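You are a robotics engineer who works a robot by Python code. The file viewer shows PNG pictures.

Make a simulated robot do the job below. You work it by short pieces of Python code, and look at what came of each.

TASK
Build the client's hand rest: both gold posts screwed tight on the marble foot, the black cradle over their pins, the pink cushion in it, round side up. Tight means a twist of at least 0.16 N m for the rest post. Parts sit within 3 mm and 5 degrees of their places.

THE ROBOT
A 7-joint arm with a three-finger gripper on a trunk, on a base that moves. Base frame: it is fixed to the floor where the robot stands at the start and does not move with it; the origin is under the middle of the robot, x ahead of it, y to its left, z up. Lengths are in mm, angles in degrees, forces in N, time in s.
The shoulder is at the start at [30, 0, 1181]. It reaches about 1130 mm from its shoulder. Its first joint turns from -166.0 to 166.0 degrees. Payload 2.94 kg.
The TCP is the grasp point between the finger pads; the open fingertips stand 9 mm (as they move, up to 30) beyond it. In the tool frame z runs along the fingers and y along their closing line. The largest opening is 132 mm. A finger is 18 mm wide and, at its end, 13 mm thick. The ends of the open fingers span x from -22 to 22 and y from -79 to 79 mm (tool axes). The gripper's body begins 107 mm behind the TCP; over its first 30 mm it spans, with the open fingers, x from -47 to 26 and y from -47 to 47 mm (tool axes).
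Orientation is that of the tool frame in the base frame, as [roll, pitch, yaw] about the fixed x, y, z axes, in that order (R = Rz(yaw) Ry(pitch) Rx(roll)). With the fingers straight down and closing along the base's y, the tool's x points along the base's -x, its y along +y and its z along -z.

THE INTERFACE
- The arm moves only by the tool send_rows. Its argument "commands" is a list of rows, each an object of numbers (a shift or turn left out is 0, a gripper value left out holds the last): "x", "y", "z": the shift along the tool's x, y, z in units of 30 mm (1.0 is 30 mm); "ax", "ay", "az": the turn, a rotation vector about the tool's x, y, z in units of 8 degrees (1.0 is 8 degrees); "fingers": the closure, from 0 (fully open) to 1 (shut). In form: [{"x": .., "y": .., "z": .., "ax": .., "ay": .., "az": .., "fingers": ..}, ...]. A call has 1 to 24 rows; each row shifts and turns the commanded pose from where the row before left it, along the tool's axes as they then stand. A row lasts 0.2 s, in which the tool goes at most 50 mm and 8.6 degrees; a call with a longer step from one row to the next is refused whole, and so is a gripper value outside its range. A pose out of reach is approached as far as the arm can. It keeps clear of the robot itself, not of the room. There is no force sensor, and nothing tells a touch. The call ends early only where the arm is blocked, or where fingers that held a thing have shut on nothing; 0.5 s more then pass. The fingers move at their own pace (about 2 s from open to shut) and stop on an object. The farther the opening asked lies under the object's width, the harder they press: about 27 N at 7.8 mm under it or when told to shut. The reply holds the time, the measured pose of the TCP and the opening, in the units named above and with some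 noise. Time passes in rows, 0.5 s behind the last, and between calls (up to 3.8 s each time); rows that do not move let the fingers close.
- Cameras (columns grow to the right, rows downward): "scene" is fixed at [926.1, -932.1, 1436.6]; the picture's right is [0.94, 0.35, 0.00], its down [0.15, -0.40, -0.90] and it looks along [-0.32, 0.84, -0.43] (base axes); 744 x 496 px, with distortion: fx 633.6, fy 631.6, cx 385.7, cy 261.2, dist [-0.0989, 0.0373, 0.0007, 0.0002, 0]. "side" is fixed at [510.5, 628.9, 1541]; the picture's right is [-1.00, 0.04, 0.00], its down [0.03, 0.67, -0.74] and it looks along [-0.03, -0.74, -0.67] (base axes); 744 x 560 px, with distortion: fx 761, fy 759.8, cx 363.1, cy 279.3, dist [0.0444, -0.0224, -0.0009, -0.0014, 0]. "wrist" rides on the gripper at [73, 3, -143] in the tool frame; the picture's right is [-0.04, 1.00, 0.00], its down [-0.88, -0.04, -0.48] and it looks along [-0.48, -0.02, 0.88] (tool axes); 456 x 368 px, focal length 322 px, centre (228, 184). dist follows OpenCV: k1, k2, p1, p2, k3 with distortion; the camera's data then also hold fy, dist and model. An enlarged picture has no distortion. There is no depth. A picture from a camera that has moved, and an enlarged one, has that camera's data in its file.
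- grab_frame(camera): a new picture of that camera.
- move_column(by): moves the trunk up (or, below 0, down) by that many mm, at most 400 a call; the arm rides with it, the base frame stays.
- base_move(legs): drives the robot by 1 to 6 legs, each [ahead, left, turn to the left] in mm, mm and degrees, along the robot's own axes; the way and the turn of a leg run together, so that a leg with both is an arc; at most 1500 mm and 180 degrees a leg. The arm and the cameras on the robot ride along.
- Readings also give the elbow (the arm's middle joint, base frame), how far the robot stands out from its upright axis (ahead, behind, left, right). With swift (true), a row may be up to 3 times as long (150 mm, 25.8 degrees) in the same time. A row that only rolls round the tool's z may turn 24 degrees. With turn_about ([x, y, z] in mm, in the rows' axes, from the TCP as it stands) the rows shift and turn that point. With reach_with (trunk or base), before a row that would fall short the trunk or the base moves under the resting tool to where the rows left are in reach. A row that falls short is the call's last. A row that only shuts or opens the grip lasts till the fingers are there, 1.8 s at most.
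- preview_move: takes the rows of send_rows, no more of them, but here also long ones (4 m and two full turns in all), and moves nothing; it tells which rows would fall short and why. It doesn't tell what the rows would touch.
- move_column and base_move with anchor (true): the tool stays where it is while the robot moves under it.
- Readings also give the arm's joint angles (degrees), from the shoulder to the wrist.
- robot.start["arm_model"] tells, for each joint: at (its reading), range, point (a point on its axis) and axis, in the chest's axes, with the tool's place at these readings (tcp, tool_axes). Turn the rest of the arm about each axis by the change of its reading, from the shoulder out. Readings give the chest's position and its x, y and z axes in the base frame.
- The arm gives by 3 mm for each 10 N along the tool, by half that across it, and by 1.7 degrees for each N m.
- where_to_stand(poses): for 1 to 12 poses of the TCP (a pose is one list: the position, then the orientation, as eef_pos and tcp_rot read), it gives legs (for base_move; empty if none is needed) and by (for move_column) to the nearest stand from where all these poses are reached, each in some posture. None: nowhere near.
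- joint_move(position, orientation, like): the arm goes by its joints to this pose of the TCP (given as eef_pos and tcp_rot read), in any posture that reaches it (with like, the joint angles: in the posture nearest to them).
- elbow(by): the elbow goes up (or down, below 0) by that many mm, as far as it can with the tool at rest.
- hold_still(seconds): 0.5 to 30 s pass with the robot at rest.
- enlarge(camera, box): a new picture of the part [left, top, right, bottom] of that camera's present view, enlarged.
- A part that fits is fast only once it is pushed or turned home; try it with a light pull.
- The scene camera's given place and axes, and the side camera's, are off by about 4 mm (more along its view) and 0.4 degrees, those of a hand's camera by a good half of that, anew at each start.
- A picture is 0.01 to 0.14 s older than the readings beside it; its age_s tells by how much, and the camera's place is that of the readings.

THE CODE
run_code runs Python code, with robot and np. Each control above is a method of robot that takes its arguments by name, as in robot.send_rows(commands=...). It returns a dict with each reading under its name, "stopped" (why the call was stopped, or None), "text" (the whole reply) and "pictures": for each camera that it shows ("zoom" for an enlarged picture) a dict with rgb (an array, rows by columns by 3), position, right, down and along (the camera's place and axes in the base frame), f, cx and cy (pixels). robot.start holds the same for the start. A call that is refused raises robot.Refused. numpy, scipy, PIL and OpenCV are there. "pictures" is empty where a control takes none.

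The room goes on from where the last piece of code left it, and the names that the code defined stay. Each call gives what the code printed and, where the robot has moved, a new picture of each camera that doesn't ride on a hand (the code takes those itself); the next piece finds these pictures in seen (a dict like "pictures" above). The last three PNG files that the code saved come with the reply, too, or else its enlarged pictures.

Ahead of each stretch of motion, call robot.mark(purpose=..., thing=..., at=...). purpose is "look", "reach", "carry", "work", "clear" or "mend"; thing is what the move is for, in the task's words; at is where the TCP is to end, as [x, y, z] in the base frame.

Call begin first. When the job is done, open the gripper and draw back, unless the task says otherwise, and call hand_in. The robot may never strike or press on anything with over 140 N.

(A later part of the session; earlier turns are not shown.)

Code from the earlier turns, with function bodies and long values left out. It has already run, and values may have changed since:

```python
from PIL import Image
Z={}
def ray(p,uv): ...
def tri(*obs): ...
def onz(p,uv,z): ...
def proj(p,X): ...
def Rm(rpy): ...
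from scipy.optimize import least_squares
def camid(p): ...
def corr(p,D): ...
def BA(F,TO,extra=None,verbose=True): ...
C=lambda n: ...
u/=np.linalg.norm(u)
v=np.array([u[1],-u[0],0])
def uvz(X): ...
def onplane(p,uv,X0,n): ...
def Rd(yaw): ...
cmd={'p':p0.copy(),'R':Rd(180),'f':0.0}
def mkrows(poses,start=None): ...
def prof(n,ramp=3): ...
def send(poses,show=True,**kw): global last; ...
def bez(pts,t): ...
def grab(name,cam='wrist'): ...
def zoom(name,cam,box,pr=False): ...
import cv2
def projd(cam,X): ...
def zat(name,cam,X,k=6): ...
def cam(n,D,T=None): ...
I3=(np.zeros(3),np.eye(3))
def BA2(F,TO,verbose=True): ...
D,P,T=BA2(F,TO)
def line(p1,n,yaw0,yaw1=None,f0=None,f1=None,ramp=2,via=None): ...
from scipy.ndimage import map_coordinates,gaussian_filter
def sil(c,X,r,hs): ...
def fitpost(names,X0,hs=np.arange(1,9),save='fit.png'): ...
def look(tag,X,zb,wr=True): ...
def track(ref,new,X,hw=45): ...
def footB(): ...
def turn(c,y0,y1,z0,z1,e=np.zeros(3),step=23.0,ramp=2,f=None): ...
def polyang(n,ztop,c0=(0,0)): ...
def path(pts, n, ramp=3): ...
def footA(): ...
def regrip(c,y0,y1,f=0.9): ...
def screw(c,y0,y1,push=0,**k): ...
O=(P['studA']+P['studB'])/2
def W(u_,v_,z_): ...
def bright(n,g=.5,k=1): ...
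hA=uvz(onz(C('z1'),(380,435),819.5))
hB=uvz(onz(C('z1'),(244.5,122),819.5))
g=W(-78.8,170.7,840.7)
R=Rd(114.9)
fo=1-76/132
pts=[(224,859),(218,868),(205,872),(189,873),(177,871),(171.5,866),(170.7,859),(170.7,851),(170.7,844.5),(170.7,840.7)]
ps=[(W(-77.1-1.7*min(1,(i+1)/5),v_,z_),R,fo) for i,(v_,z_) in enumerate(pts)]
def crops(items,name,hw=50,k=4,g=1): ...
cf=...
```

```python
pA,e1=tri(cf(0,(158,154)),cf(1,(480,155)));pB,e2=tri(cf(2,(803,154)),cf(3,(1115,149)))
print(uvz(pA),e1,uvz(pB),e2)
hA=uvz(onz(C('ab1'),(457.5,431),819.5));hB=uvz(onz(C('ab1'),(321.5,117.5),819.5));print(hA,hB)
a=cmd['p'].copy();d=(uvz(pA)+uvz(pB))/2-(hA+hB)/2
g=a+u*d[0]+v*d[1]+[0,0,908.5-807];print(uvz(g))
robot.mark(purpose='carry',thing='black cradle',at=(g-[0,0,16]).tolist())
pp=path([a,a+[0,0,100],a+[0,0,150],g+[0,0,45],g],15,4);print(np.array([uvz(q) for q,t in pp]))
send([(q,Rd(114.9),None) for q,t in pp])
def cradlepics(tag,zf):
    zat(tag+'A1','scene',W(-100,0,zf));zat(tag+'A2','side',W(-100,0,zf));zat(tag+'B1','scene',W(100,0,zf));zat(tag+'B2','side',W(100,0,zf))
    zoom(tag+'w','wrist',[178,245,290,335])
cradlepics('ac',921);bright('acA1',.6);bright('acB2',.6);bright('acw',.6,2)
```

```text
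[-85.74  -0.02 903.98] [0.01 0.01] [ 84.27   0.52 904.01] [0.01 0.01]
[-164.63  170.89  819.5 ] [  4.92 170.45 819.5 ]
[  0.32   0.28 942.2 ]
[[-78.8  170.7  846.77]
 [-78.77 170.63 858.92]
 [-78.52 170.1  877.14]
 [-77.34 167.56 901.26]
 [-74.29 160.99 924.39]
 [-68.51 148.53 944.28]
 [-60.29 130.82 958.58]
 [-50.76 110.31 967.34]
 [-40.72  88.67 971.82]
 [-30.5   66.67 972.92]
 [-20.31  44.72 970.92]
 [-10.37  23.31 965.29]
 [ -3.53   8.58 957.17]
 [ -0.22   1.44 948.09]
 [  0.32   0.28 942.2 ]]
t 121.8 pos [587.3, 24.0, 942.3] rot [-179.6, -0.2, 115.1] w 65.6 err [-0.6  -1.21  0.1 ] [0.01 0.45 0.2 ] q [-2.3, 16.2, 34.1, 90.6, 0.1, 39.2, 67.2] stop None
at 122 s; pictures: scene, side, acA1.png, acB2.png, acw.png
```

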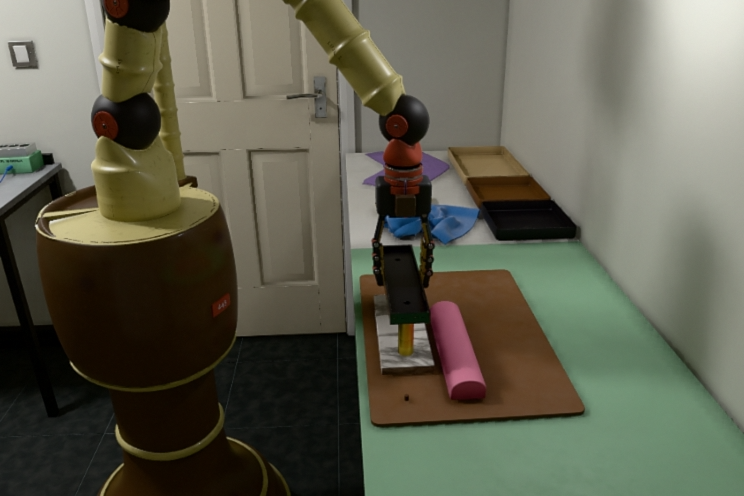

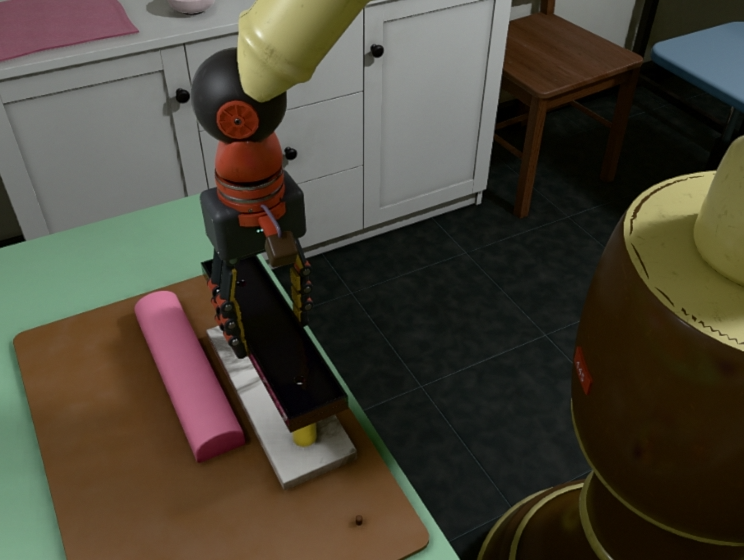

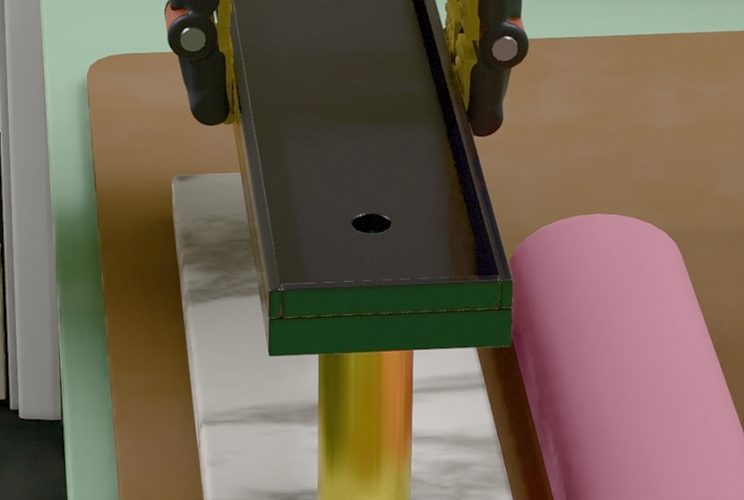

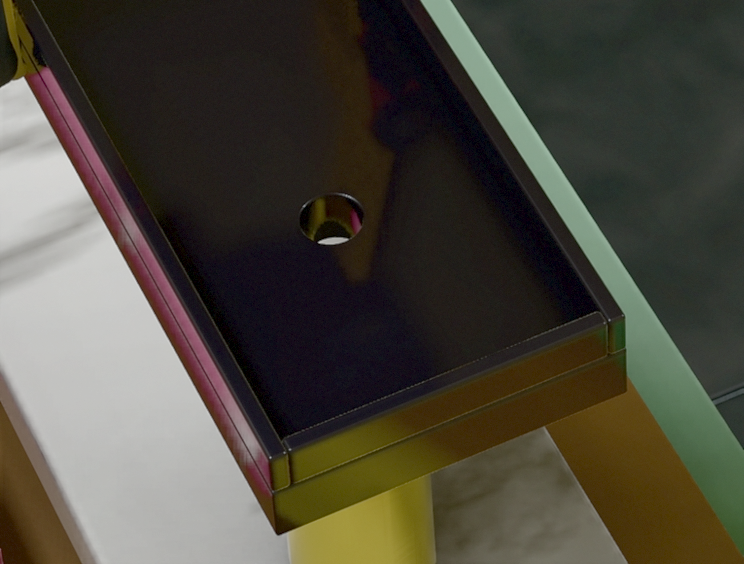

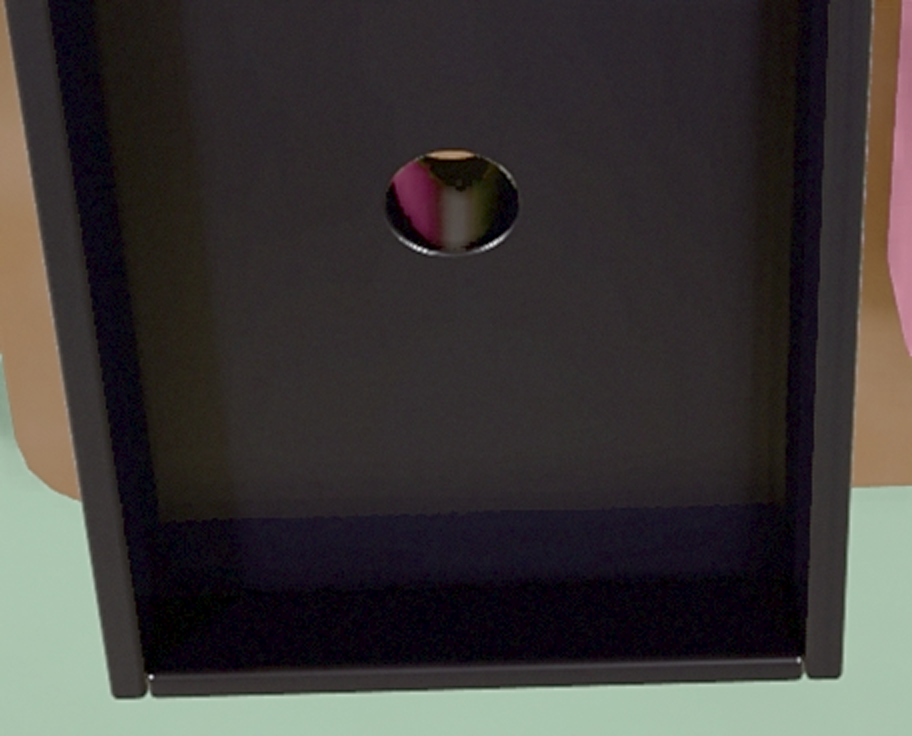

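```python
cf=crops([('acA1',W(-85.7,0,921)),('acA2',W(-85.7,0,921)),('acB1',W(84.3,0,921)),('acB2',W(84.3,0,921))],'holes',50,3,.45)
```

```text
at 122 s; pictures: holes.png
```

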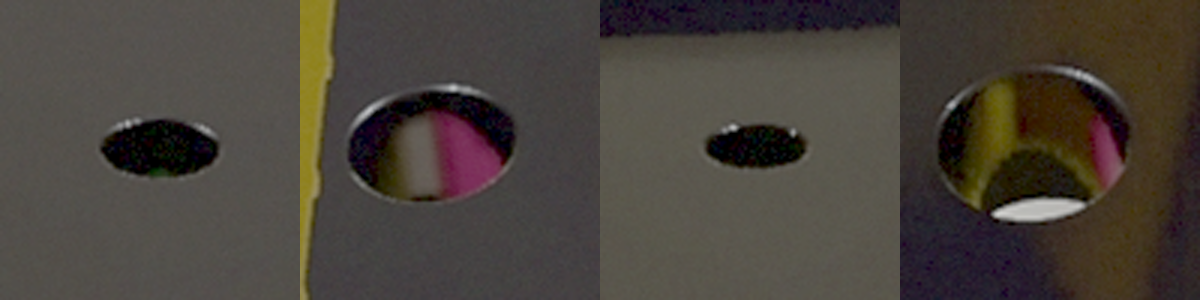

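```python
qA,e1=tri(cf(0,(161,149)),cf(1,(432.5,144)));qB,e2=tri(cf(2,(756.5,146)),cf(3,(1034,144)))
print(uvz(qA),e1,uvz(qB),e2);print(uvz(qA)-uvz(pA),uvz(qB)-uvz(pB))
```

```text
[-86.27   1.1  921.36] [0.07 0.07] [ 83.82   0.84 921.53] [0.02 0.02]
[-0.52  1.11 17.38] [-0.45  0.32 17.51]
at 122 s; pictures: none, as the robot has not moved
```

```python
a=cmd['p']+u*.5-v*.7;R=Rd(114.65)
robot.mark(purpose='carry',thing='black cradle',at=(a-[0,0,18]).tolist())
send([(a-[0,0,dz],R,None) for dz in(2,4.5,7.5,11,14,16.5,18)])
cradlepics('ad',905);bright('adA1',.6);bright('adB2',.6);bright('adw',.6,2)
```

```text
t 123.4 pos [587.1, 23.5, 927.4] rot [-179.7, -0.1, 114.9] w 65.6 err [ 0.05 -1.86  3.2 ] [-0.03  0.31  0.25] q [-2.4, 17.4, 34.8, 90.1, 0.1, 37.6, 67.4] stop None
at 123 s; pictures: scene, side, adA1.png, adB2.png, adw.png
```

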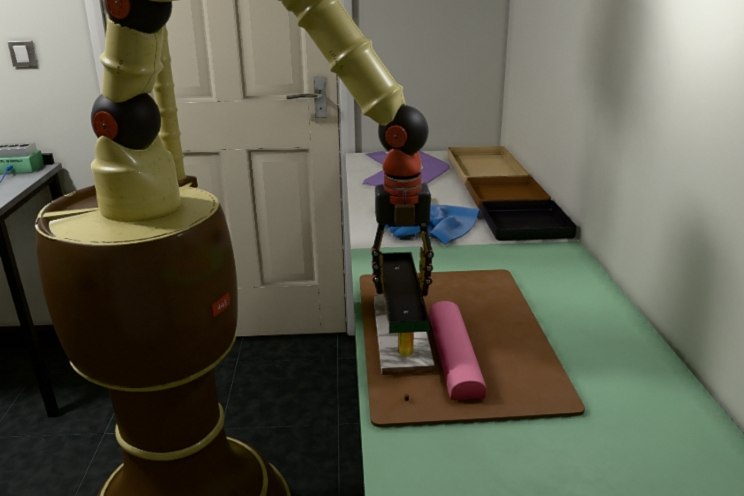

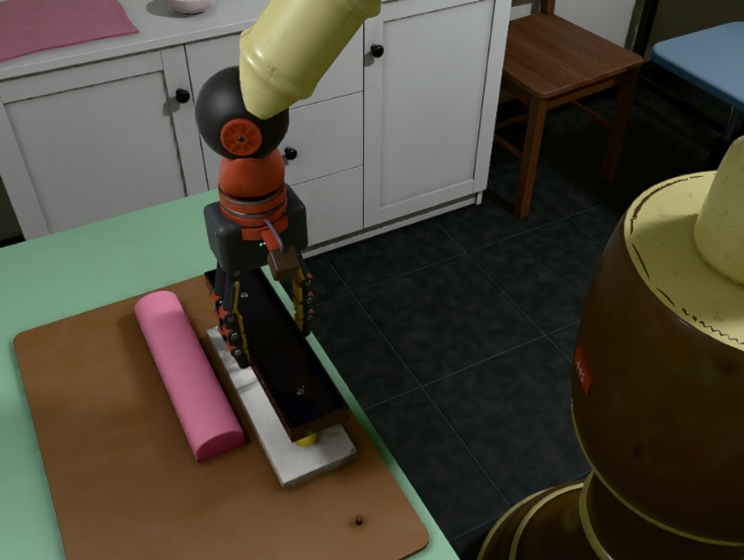

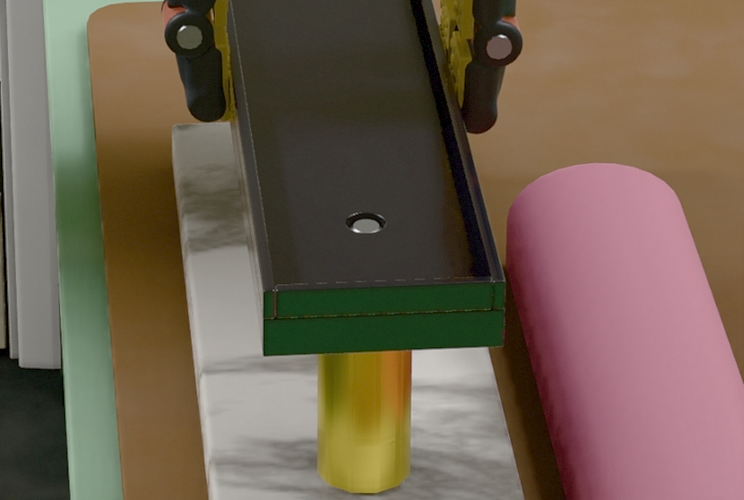

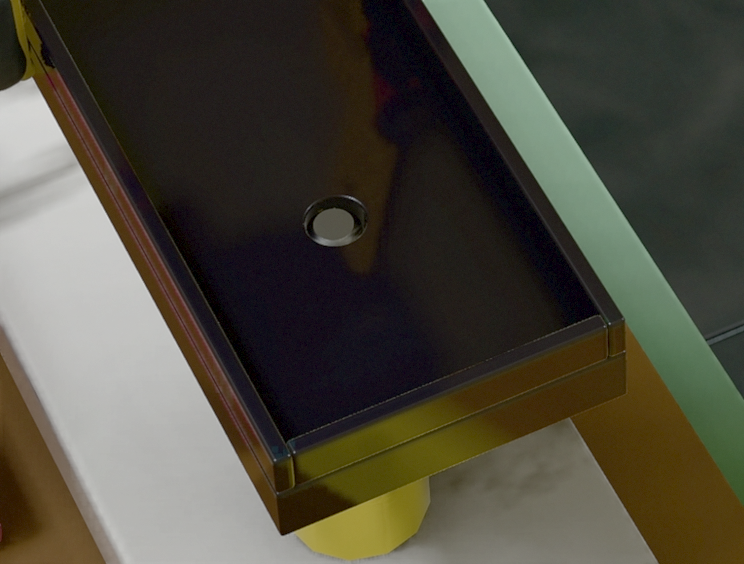

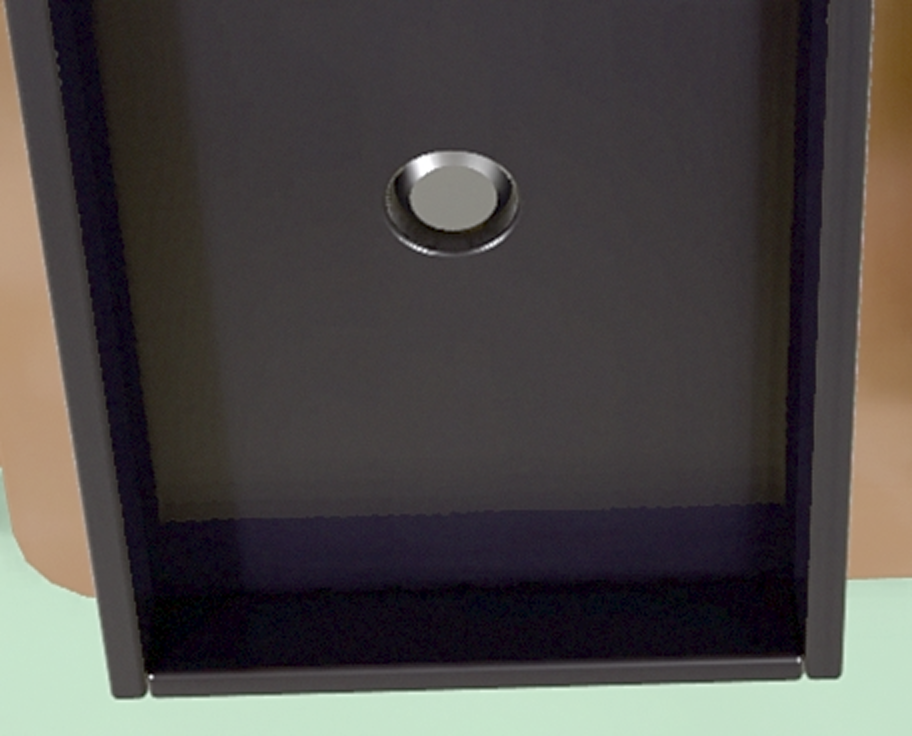

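```python
robot.mark(purpose='work',thing='black cradle',at=(cmd['p']-[0,0,4]).tolist())
send([(cmd['p']-[0,0,dz],cmd['R'],None) for dz in(2,4)])
cradlepics('ae',905)
cf0=crops([('adA1',W(-85.7,0,905)),('adA2',W(-85.7,0,905)),('adB1',W(84.3,0,905)),('adB2',W(84.3,0,905))],'holes0',50,3,.45)
cf=crops([('aeA1',W(-85.7,0,905)),('aeA2',W(-85.7,0,905)),('aeB1',W(84.3,0,905)),('aeB2',W(84.3,0,905))],'holes',50,3,.45)
```

```text
t 124.0 pos [587.2, 23.5, 927.4] rot [-179.7, -0.1, 114.9] w 65.6 err [ 0.15 -1.86  7.2 ] [-0.03  0.31  0.25] q [-2.4, 17.6, 34.8, 90.0, 0.1, 37.7, 67.4] stop None
at 124 s; pictures: scene, side, aew.png, holes0.png, holes.png
```

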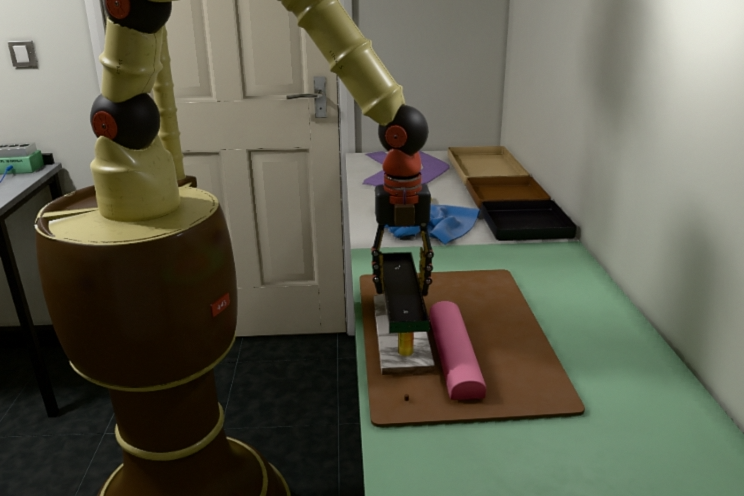

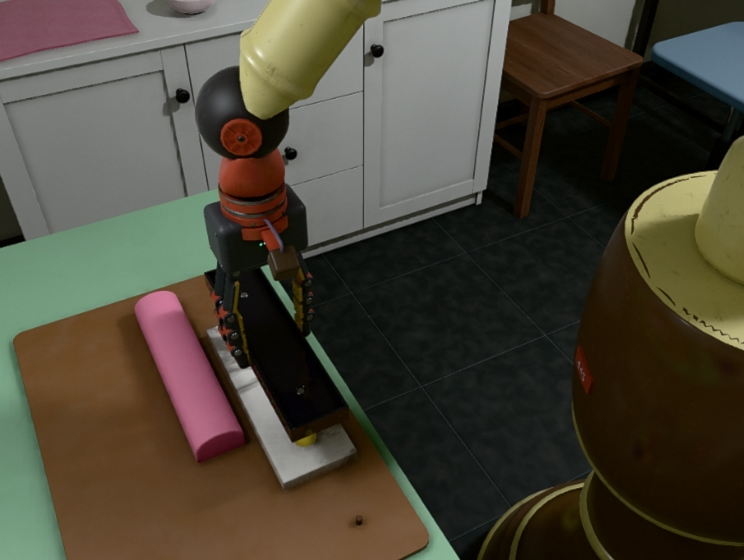

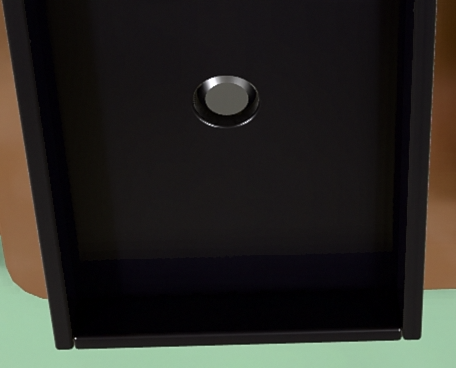

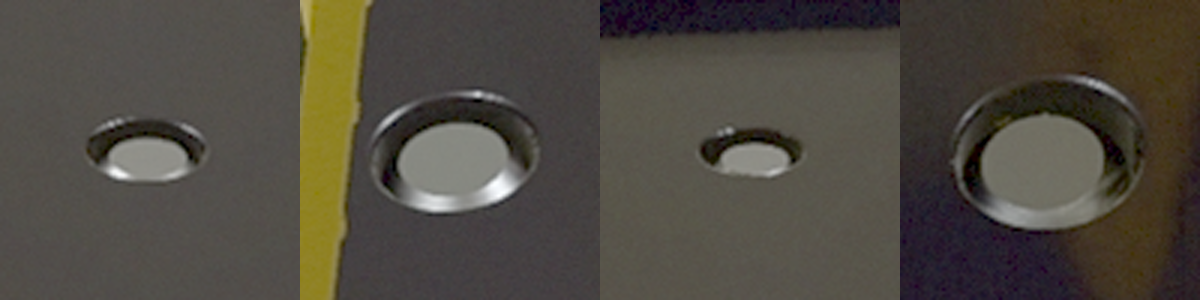

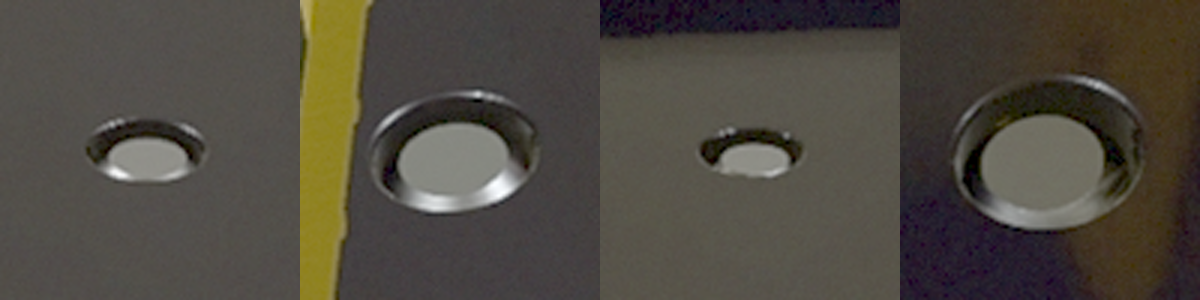

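```python
qA,e1=tri(cf(0,(147,149.5)),cf(1,(455,151)));qB,e2=tri(cf(2,(751,152)),cf(3,(1048,152)))
print(uvz(qA),e1,uvz(qB),e2)
print('inner B',uvz(onz(C('adB2'),(283,438),913.5)),uvz(onz(C('adB2'),(599,315),913.5)),'outer',uvz(onz(C('adB2'),(275,460),913.5)),uvz(onz(C('adB2'),(624,320),913.5)))
print('A',uvz(onz(C('adA1'),(274,286),913.5)),uvz(onz(C('adA1'),(490,277),913.5)),'outer',uvz(onz(C('adA1'),(263,291),913.5)),uvz(onz(C('adA1'),(504,281),913.5)))
zat('cuA1','scene',W(-206,88,820));zat('cuB2','side',W(51,88,820));zat('cuA2','side',W(-206,88,820));zat('cuB1','scene',W(51,88,820))
def cushion_outline(u0,u1,vc,z0,hw=28,hs=18,ht=18):
    a=np.linspace(0,np.pi,25);pr=np.r_[[[hw,0]],np.c_[hw*np.cos(a),hs+ht*np.sin(a)],[[-hw,0],[hw,0]]]
    return [np.array([W(uu,vc+p[0],z0+p[1]) for p in pr]) for uu in(u0,u1)]
def over(n,lines,c=None):
    im=Z[n]['rgb'].copy()
    for L in lines:cv2.polylines(im,[((proj(c or C(n),L)-.5)*16).astype(np.int32)],False,(0,255,255),1,cv2.LINE_AA,4)
    return im
L=cushion_outline(-207,52,88.6,807)
Image.fromarray(np.hstack([over('cuA1',L),over('cuB1',L)])).save('o1.png');Image.fromarray(np.hstack([over('cuA2',L),over('cuB2',L)])).save('o2.png')
```

```text
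[-85.63  -0.16 904.81] [0.03 0.03] [ 84.31   0.11 904.8 ] [0.03 0.03]
inner B [129.93  29.62 913.5 ] [131.14 -29.13 913.5 ] outer [133.46  32.62 913.5 ] [134.1  -32.47 913.5 ]
A [-132.52  -29.97  913.5 ] [-132.34   28.76  913.5 ] outer [-134.89  -33.13  913.5 ] [-134.73   32.26  913.5 ]
at 124 s; pictures: cuB1.png, o1.png, o2.png
```

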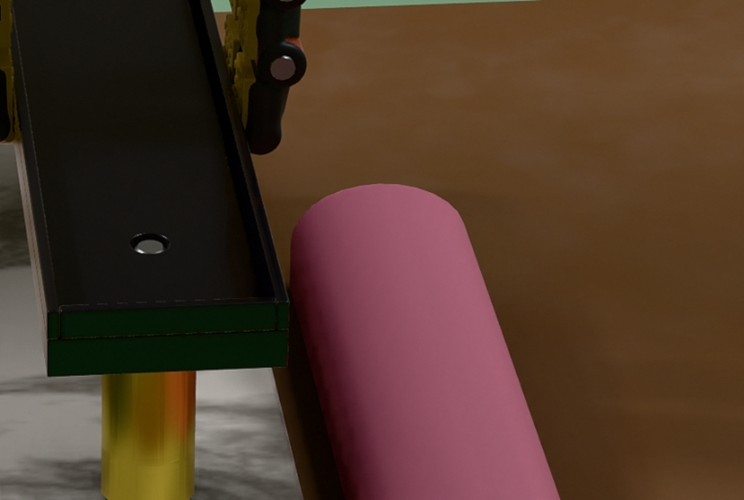

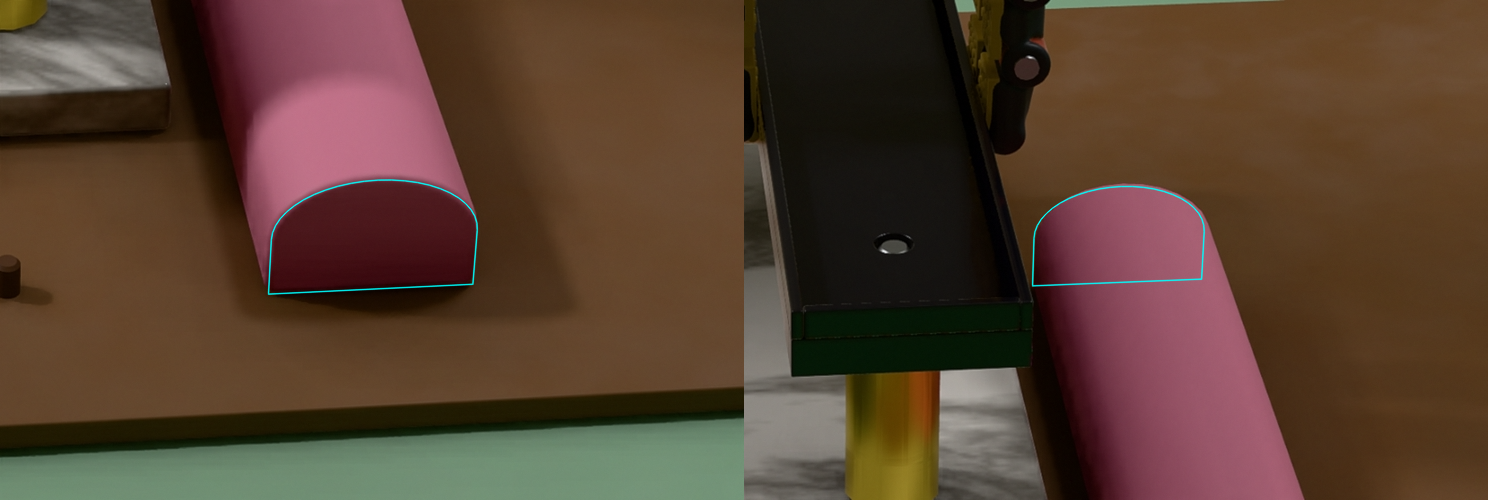

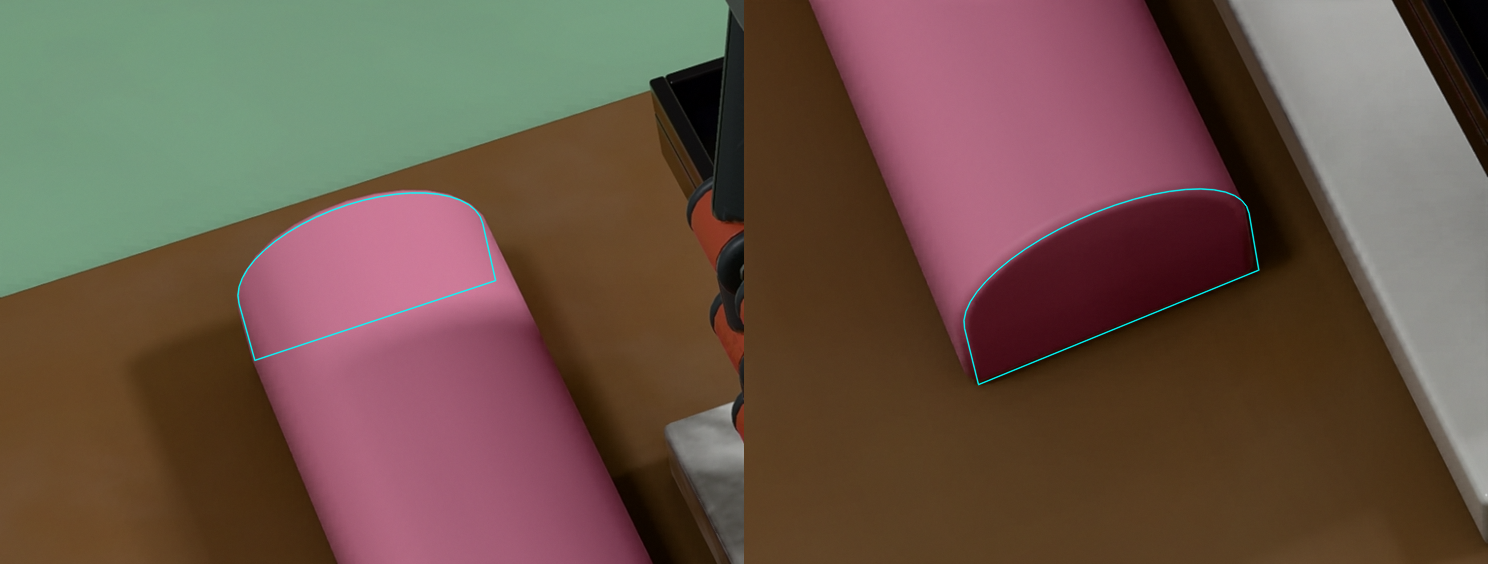

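```python
a=cmd['p']+[0,0,6];R=cmd['R']
robot.mark(purpose='clear',thing='black cradle',at=a.tolist())
send([(a,R,None),(a,R,1-78/132)])
g=W(-77.3,91.3,856)
robot.mark(purpose='reach',thing='pink cushion',at=W(-77.3,91.3,847.5).tolist())
pts=[(0.8,-.4,933),(0,0,946),(-7,7,959),(-21,24,966),(-39,46,967),(-57,68,963),(-70,85,951),(-76,91.3,930),(-77.3,91.3,906),(-77.3,91.3,885),(-77.3,91.3,870),(-77.3,91.3,860.5),(-77.3,91.3,856)]
send([(W(*q),Rd(114.75),1-(78 if i<3 else 64)/132) for i,q in enumerate(pts)])
zat('af1','scene',W(-77,75,830));zat('af2','side',W(-77,80,830));zoom('af3','wrist',[118,80,318,241]);bright('af3',.8,2)
```

```text
t 125.1 pos [587.4, 24.3, 927.0] rot [-179.7, -0.1, 114.9] w 77.8 err [ 0.35 -1.06  0.8 ] [-0.03  0.31  0.25] q [-2.5, 17.3, 34.8, 90.3, 0.0, 37.7, 67.5] stop None
t 128.2 pos [703.1, -6.9, 856.7] rot [180.0, 0.0, 114.9] w 63.7 err [-0.1  -0.24  0.7 ] [ 0.   -0.    0.15] q [0.7, 37.7, 29.7, 70.3, 0.2, 42.0, 64.2] stop None
at 128 s; pictures: scene, side, af1.png, af2.png, af3.png
```

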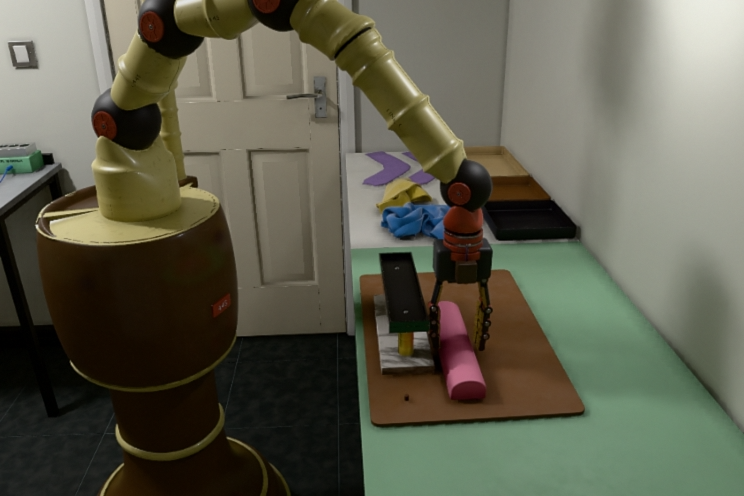

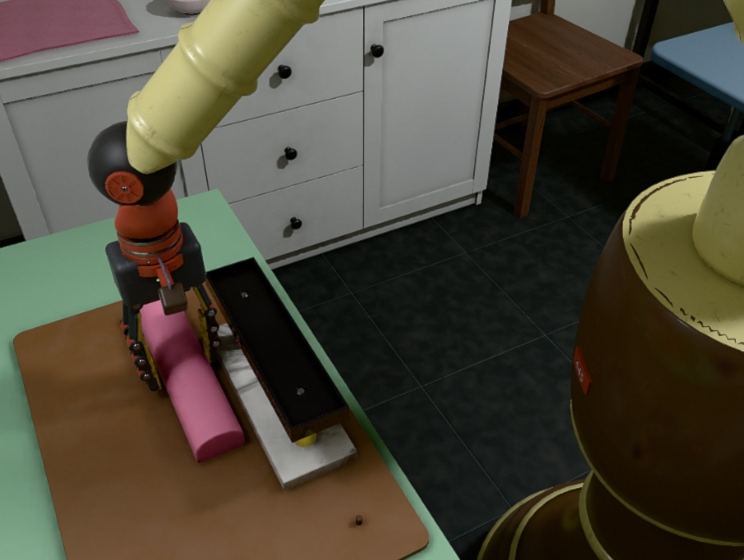

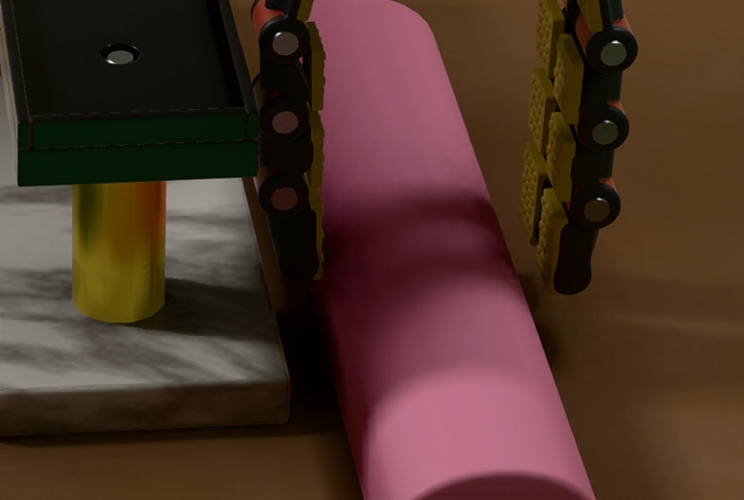

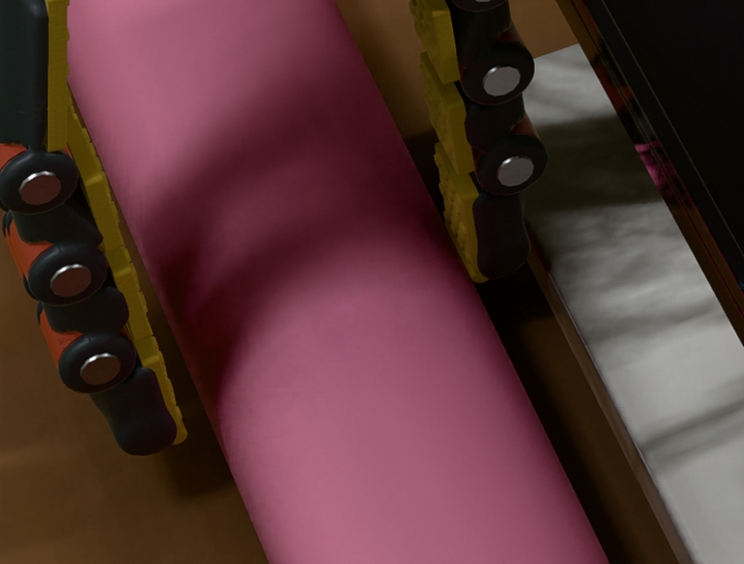

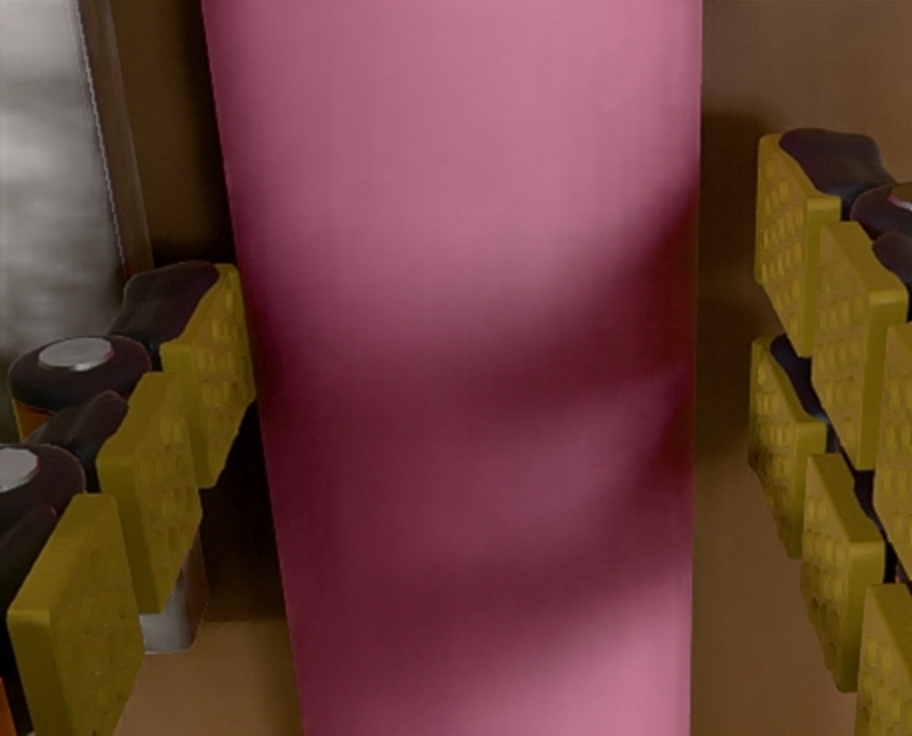

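```python
cw=cam('af3',D,I3)
print('tip',uvz(tri((C('af2'),(187,441)),(C('af1'),(520,206)))[0]))
for px in[(202,0),(257,400),(303,730),(702,0),(696,370),(691,730)]:print('cushion',onz(cw,np.array(px)/2,857-827))
for px in[(78,0),(126,270)]:print('foot top',onz(cw,np.array(px)/2,857-822.5))
for px in[(110,0),(152,262)]:print('foot bot',onz(cw,np.array(px)/2,857-808))
for px in[(236,268),(256,398),(759,140),(749,460)]:print('tip',onz(cw,np.array(px)/2,28.8))
print('back',onz(cw,np.array((152,270))/2,23))
```

```text
tip [-54.48 125.15 828.43]
cushion [ 40.51 -32.03  30.  ]
cushion [-10.03 -32.13  30.  ]
cushion [-64.28 -32.14  30.  ]
cushion [37.86 24.86 30.  ]
cushion [-8.44 24.99 30.  ]
cushion [-67.04  25.29  30.  ]
foot top [ 40.37 -47.41  34.5 ]
foot top [  6.95 -47.44  34.5 ]
foot bot [ 37.63 -47.5   49.  ]
foot bot [  2.65 -47.8   49.  ]
tip [  8.65 -32.2   28.8 ]
tip [ -9.17 -31.98  28.8 ]
tip [21.7  31.77 28.8 ]
tip [-21.31  32.09  28.8 ]
back [ 11.   -41.06  23.  ]
at 128 s; pictures: none, as the robot has not moved
```

```python
a=cmd['p']-v*.9-u*.7;R=cmd['R']
robot.mark(purpose='reach',thing='pink cushion',at=(a-[0,0,8.7]).tolist())
ps=[(a-[0,0,dz],R,None) for dz in(2,5.5,8.7)];ps.append((ps[-1][0],R,1-46/132))
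send(ps)
zat('ag1','scene',W(-77,75,830));zat('ag2','side',W(-77,80,830));grab('ag3')
```

```text
t 130.1 pos [702.8, -7.9, 847.0] rot [-179.9, 0.0, 114.9] w 57.1 err [ 0.12 -0.23 -0.3 ] [-0.04  0.09  0.15] q [0.8, 38.3, 30.0, 70.2, 0.1, 41.3, 64.2] stop None
at 130 s; pictures: scene, side, ag1.png, ag2.png, ag3.png
```

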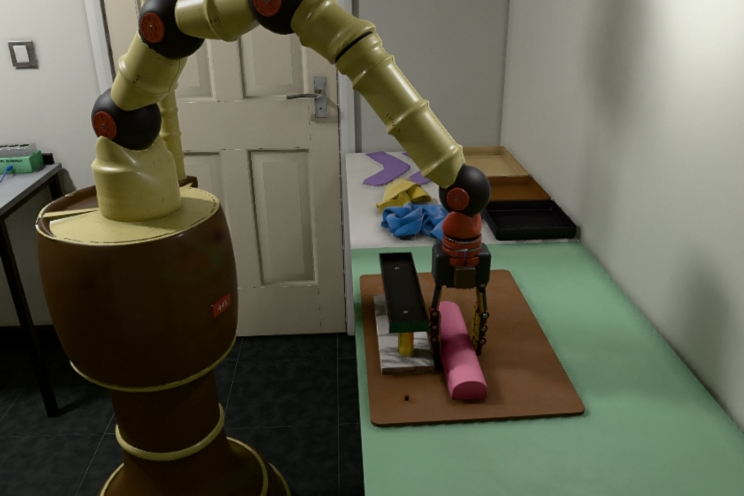

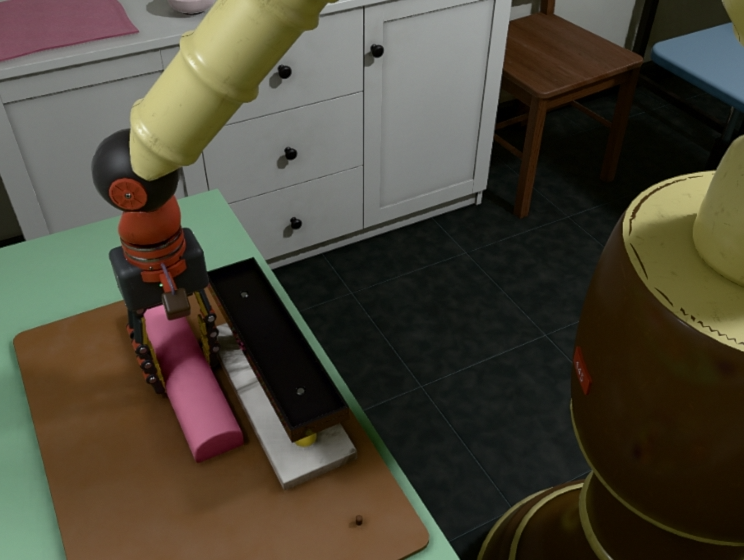

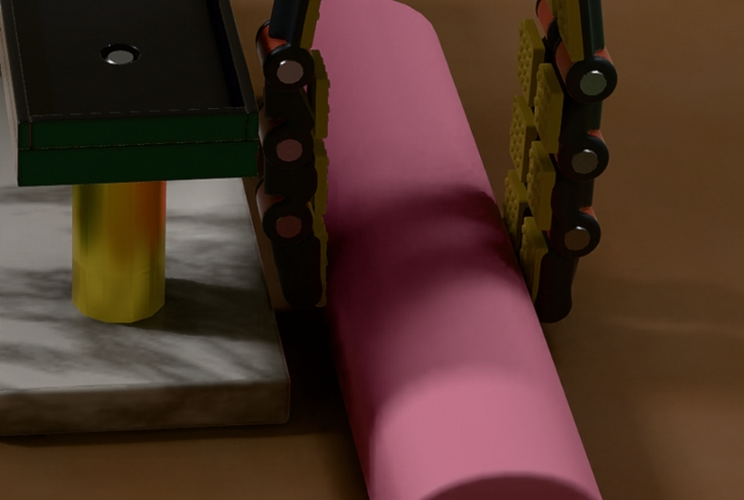

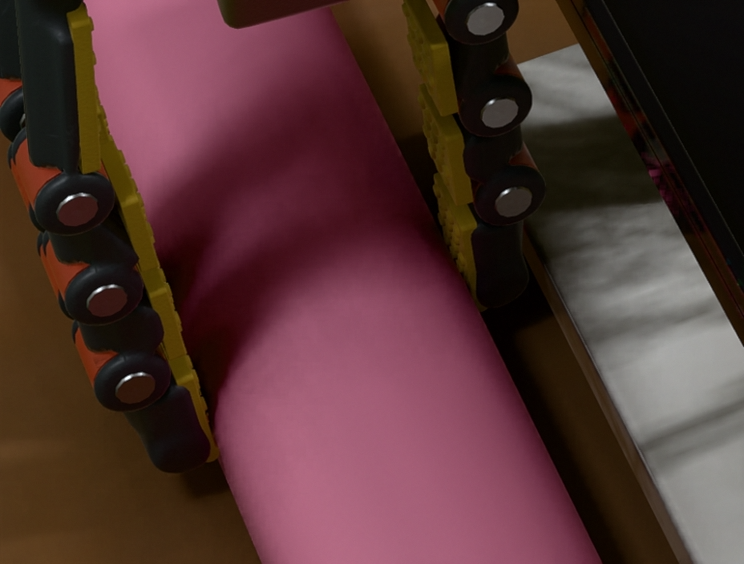

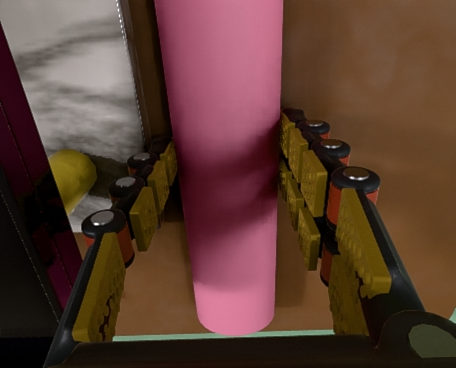

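```python
from scipy.spatial import ConvexHull
def cmodel(x,sz):
    hl,hw,hs,ht=sz;a=np.linspace(0,np.pi,25);pts=[]
    for du,ins in((0,1.2),(.35,.35),(1.2,0)):
        pr=np.r_[[[hw-ins-.6,ins],[hw-ins,ins+.6]],np.c_[(hw-ins)*np.cos(a),hs+(ht-ins)*np.sin(a)],[[-hw+ins,ins+.6],[-hw+ins+.6,ins]]]
        for sg in(-1,1):pts.append(np.c_[np.full(len(pr),sg*(hl-du)),pr])
    p=np.vstack(pts);k=np.radians(x[3:6])
    uu=x[0]+p[:,0]-k[0]*p[:,1]-k[1]*p[:,2];vv=x[1]+p[:,1]+k[0]*p[:,0]-k[2]*p[:,2];zz=x[2]+p[:,2]+k[1]*p[:,0]+k[2]*p[:,1]
    return O+np.outer(uu,u)+np.outer(vv,v)+np.outer(zz,[0,0,1])
def cfit(names,x0,sz,free_sz=False,save='cfit.png'):
    x=np.r_[x0,sz].astype(float);cs=[C(n) for n in names]
    for it in range(3):
        E=[]
        for c in cs:
            im=gaussian_filter(c['rgb'].astype(float),(.7,.7,0));f=(im[...,0]+im[...,2]-2*im[...,1])
            q=proj(c,cmodel(x[:6],x[6:]));h=ConvexHull(q);V=q[h.vertices];e=[]
            rg=(12,5,3)[it];ts=np.arange(-rg,rg+.01,.25)
            for a,b in zip(V,np.roll(V,-1,0)):
                L=np.linalg.norm(b-a)
                if L<2:continue
                m=np.array([(b-a)[1],-(b-a)[0]])/L
                n_=max(1,int(L/8))
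                for t in (np.arange(n_)+.5)/n_:
                    p=a+(b-a)*t
                    if not(15<p[0]<f.shape[1]-15 and 15<p[1]<f.shape[0]-15):continue
                    w=p+m*ts[:,None];pr=map_coordinates(f,[w[:,1]-.5,w[:,0]-.5],order=1);gr=-np.gradient(gaussian_filter(pr,2))
                    if pr[0]>20 and pr[-1]<.5*pr[0]:e.append(w[gr.argmax()])
            E.append(np.array(e).reshape(-1,2))
        def res(y):
            r=[]
            for c,e in zip(cs,E):
                h=ConvexHull(proj(c,cmodel(y[:6],y[6:])));r+=list((e@h.equations[:,:2].T+h.equations[:,2]).max(1))
            return np.array(r)
        if free_sz:o=least_squares(res,x,loss='cauchy');x=o.x
        else:o=least_squares(lambda y:res(np.r_[y,sz]),x[:6],loss='cauchy');x[:6]=o.x
    ims=[]
    for c,e in zip(cs,E):
        im=c['rgb'][:500].copy();q=proj(c,cmodel(x[:6],x[6:]));V=q[ConvexHull(q).vertices]
        cv2.polylines(im,[((V-.5)*16).astype(np.int32)],True,(0,255,255),1,cv2.LINE_AA,4);ims.append(im)
    Image.fromarray(np.vstack([np.hstack(ims[:2]),np.hstack(ims[2:])])).save(save)
    print(x,np.median(np.abs(o.fun)),[len(e) for e in E]);return x
x=cfit(['cuA1','cuB1','cuA2','cuB2'],[-77.5,88.6,807,0,0,0],[130,28.4,18,18.3],True,'cfit0.png');SZ=x[6:]
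def cushpics(tag,uc,vc,z):
    zat(tag+'A1','scene',W(uc-115,vc,z));zat(tag+'B1','scene',W(uc+115,vc,z));zat(tag+'A2','side',W(uc-115,vc,z));zat(tag+'B2','side',W(uc+115,vc,z))
    return [tag+k for k in('A1','B1','A2','B2')]
x=cfit(cushpics('ah',-77.5,91,820),[-77.5,91,807,0,0,0],SZ,save='cfit1.png')
a=cmd['p'].copy();g=a+u*(-.66-x[0])+v*(-0.1-x[1])+[0,0,917-807];print(uvz(a),uvz(g))
assert np.abs(uvz(g)[:2]).max()<3
yaw=114.75+x[3]-0.09
robot.mark(purpose='carry',thing='pink cushion',at=(g-[0,0,12]).tolist())
A_,G_=uvz(a),uvz(g)
pts=[(0,0,6),(.02,-.01,19),(.08,-.02,39),(.17,-.02,63),(.28,-.02,88),(.41,.02,111),(.56,.17,127),(.71,.41,132),(.84,.66,130),(.94,.86,124),(.99,.97,116),(1,1,110)]
send([(W(A_[0]+(G_[0]-A_[0])*i,A_[1]+(G_[1]-A_[1])*j,A_[2]+k),Rd(114.75+(yaw-114.75)*i),None) for i,j,k in pts])
x=cfit(cushpics('ai',0,0,925),[-.66,0,917,0,0,0],SZ)
```

```text
[-77.48  89.03 806.98   0.22  -0.04   0.22 129.43  28.62  17.62  20.14] 0.23321836501472148 [97, 87, 108, 122]
[-78.08  90.47 806.99   0.08  -0.05   0.19 129.43  28.62  17.62  20.14] 0.23523196087131737 [92, 51, 30, 135]
[-78.   90.4 847.3] [ -0.58  -0.17 957.3 ]
t 132.9 pos [590.1, 23.5, 958.3] rot [-179.9, 0.0, 114.9] w 57.1 err [ 2.23 -0.69  1.  ] [-0.04  0.09  0.16] q [-2.3, 15.0, 33.6, 90.6, 0.1, 40.7, 67.3] stop None
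[ -1.31   0.96 918.01   0.05  -0.06   0.28 129.43  28.62  17.62  20.14] 0.24990343514701152 [88, 61, 84, 136]
at 133 s; pictures: scene, side, aiA2.png, aiB2.png, cfit.png
```

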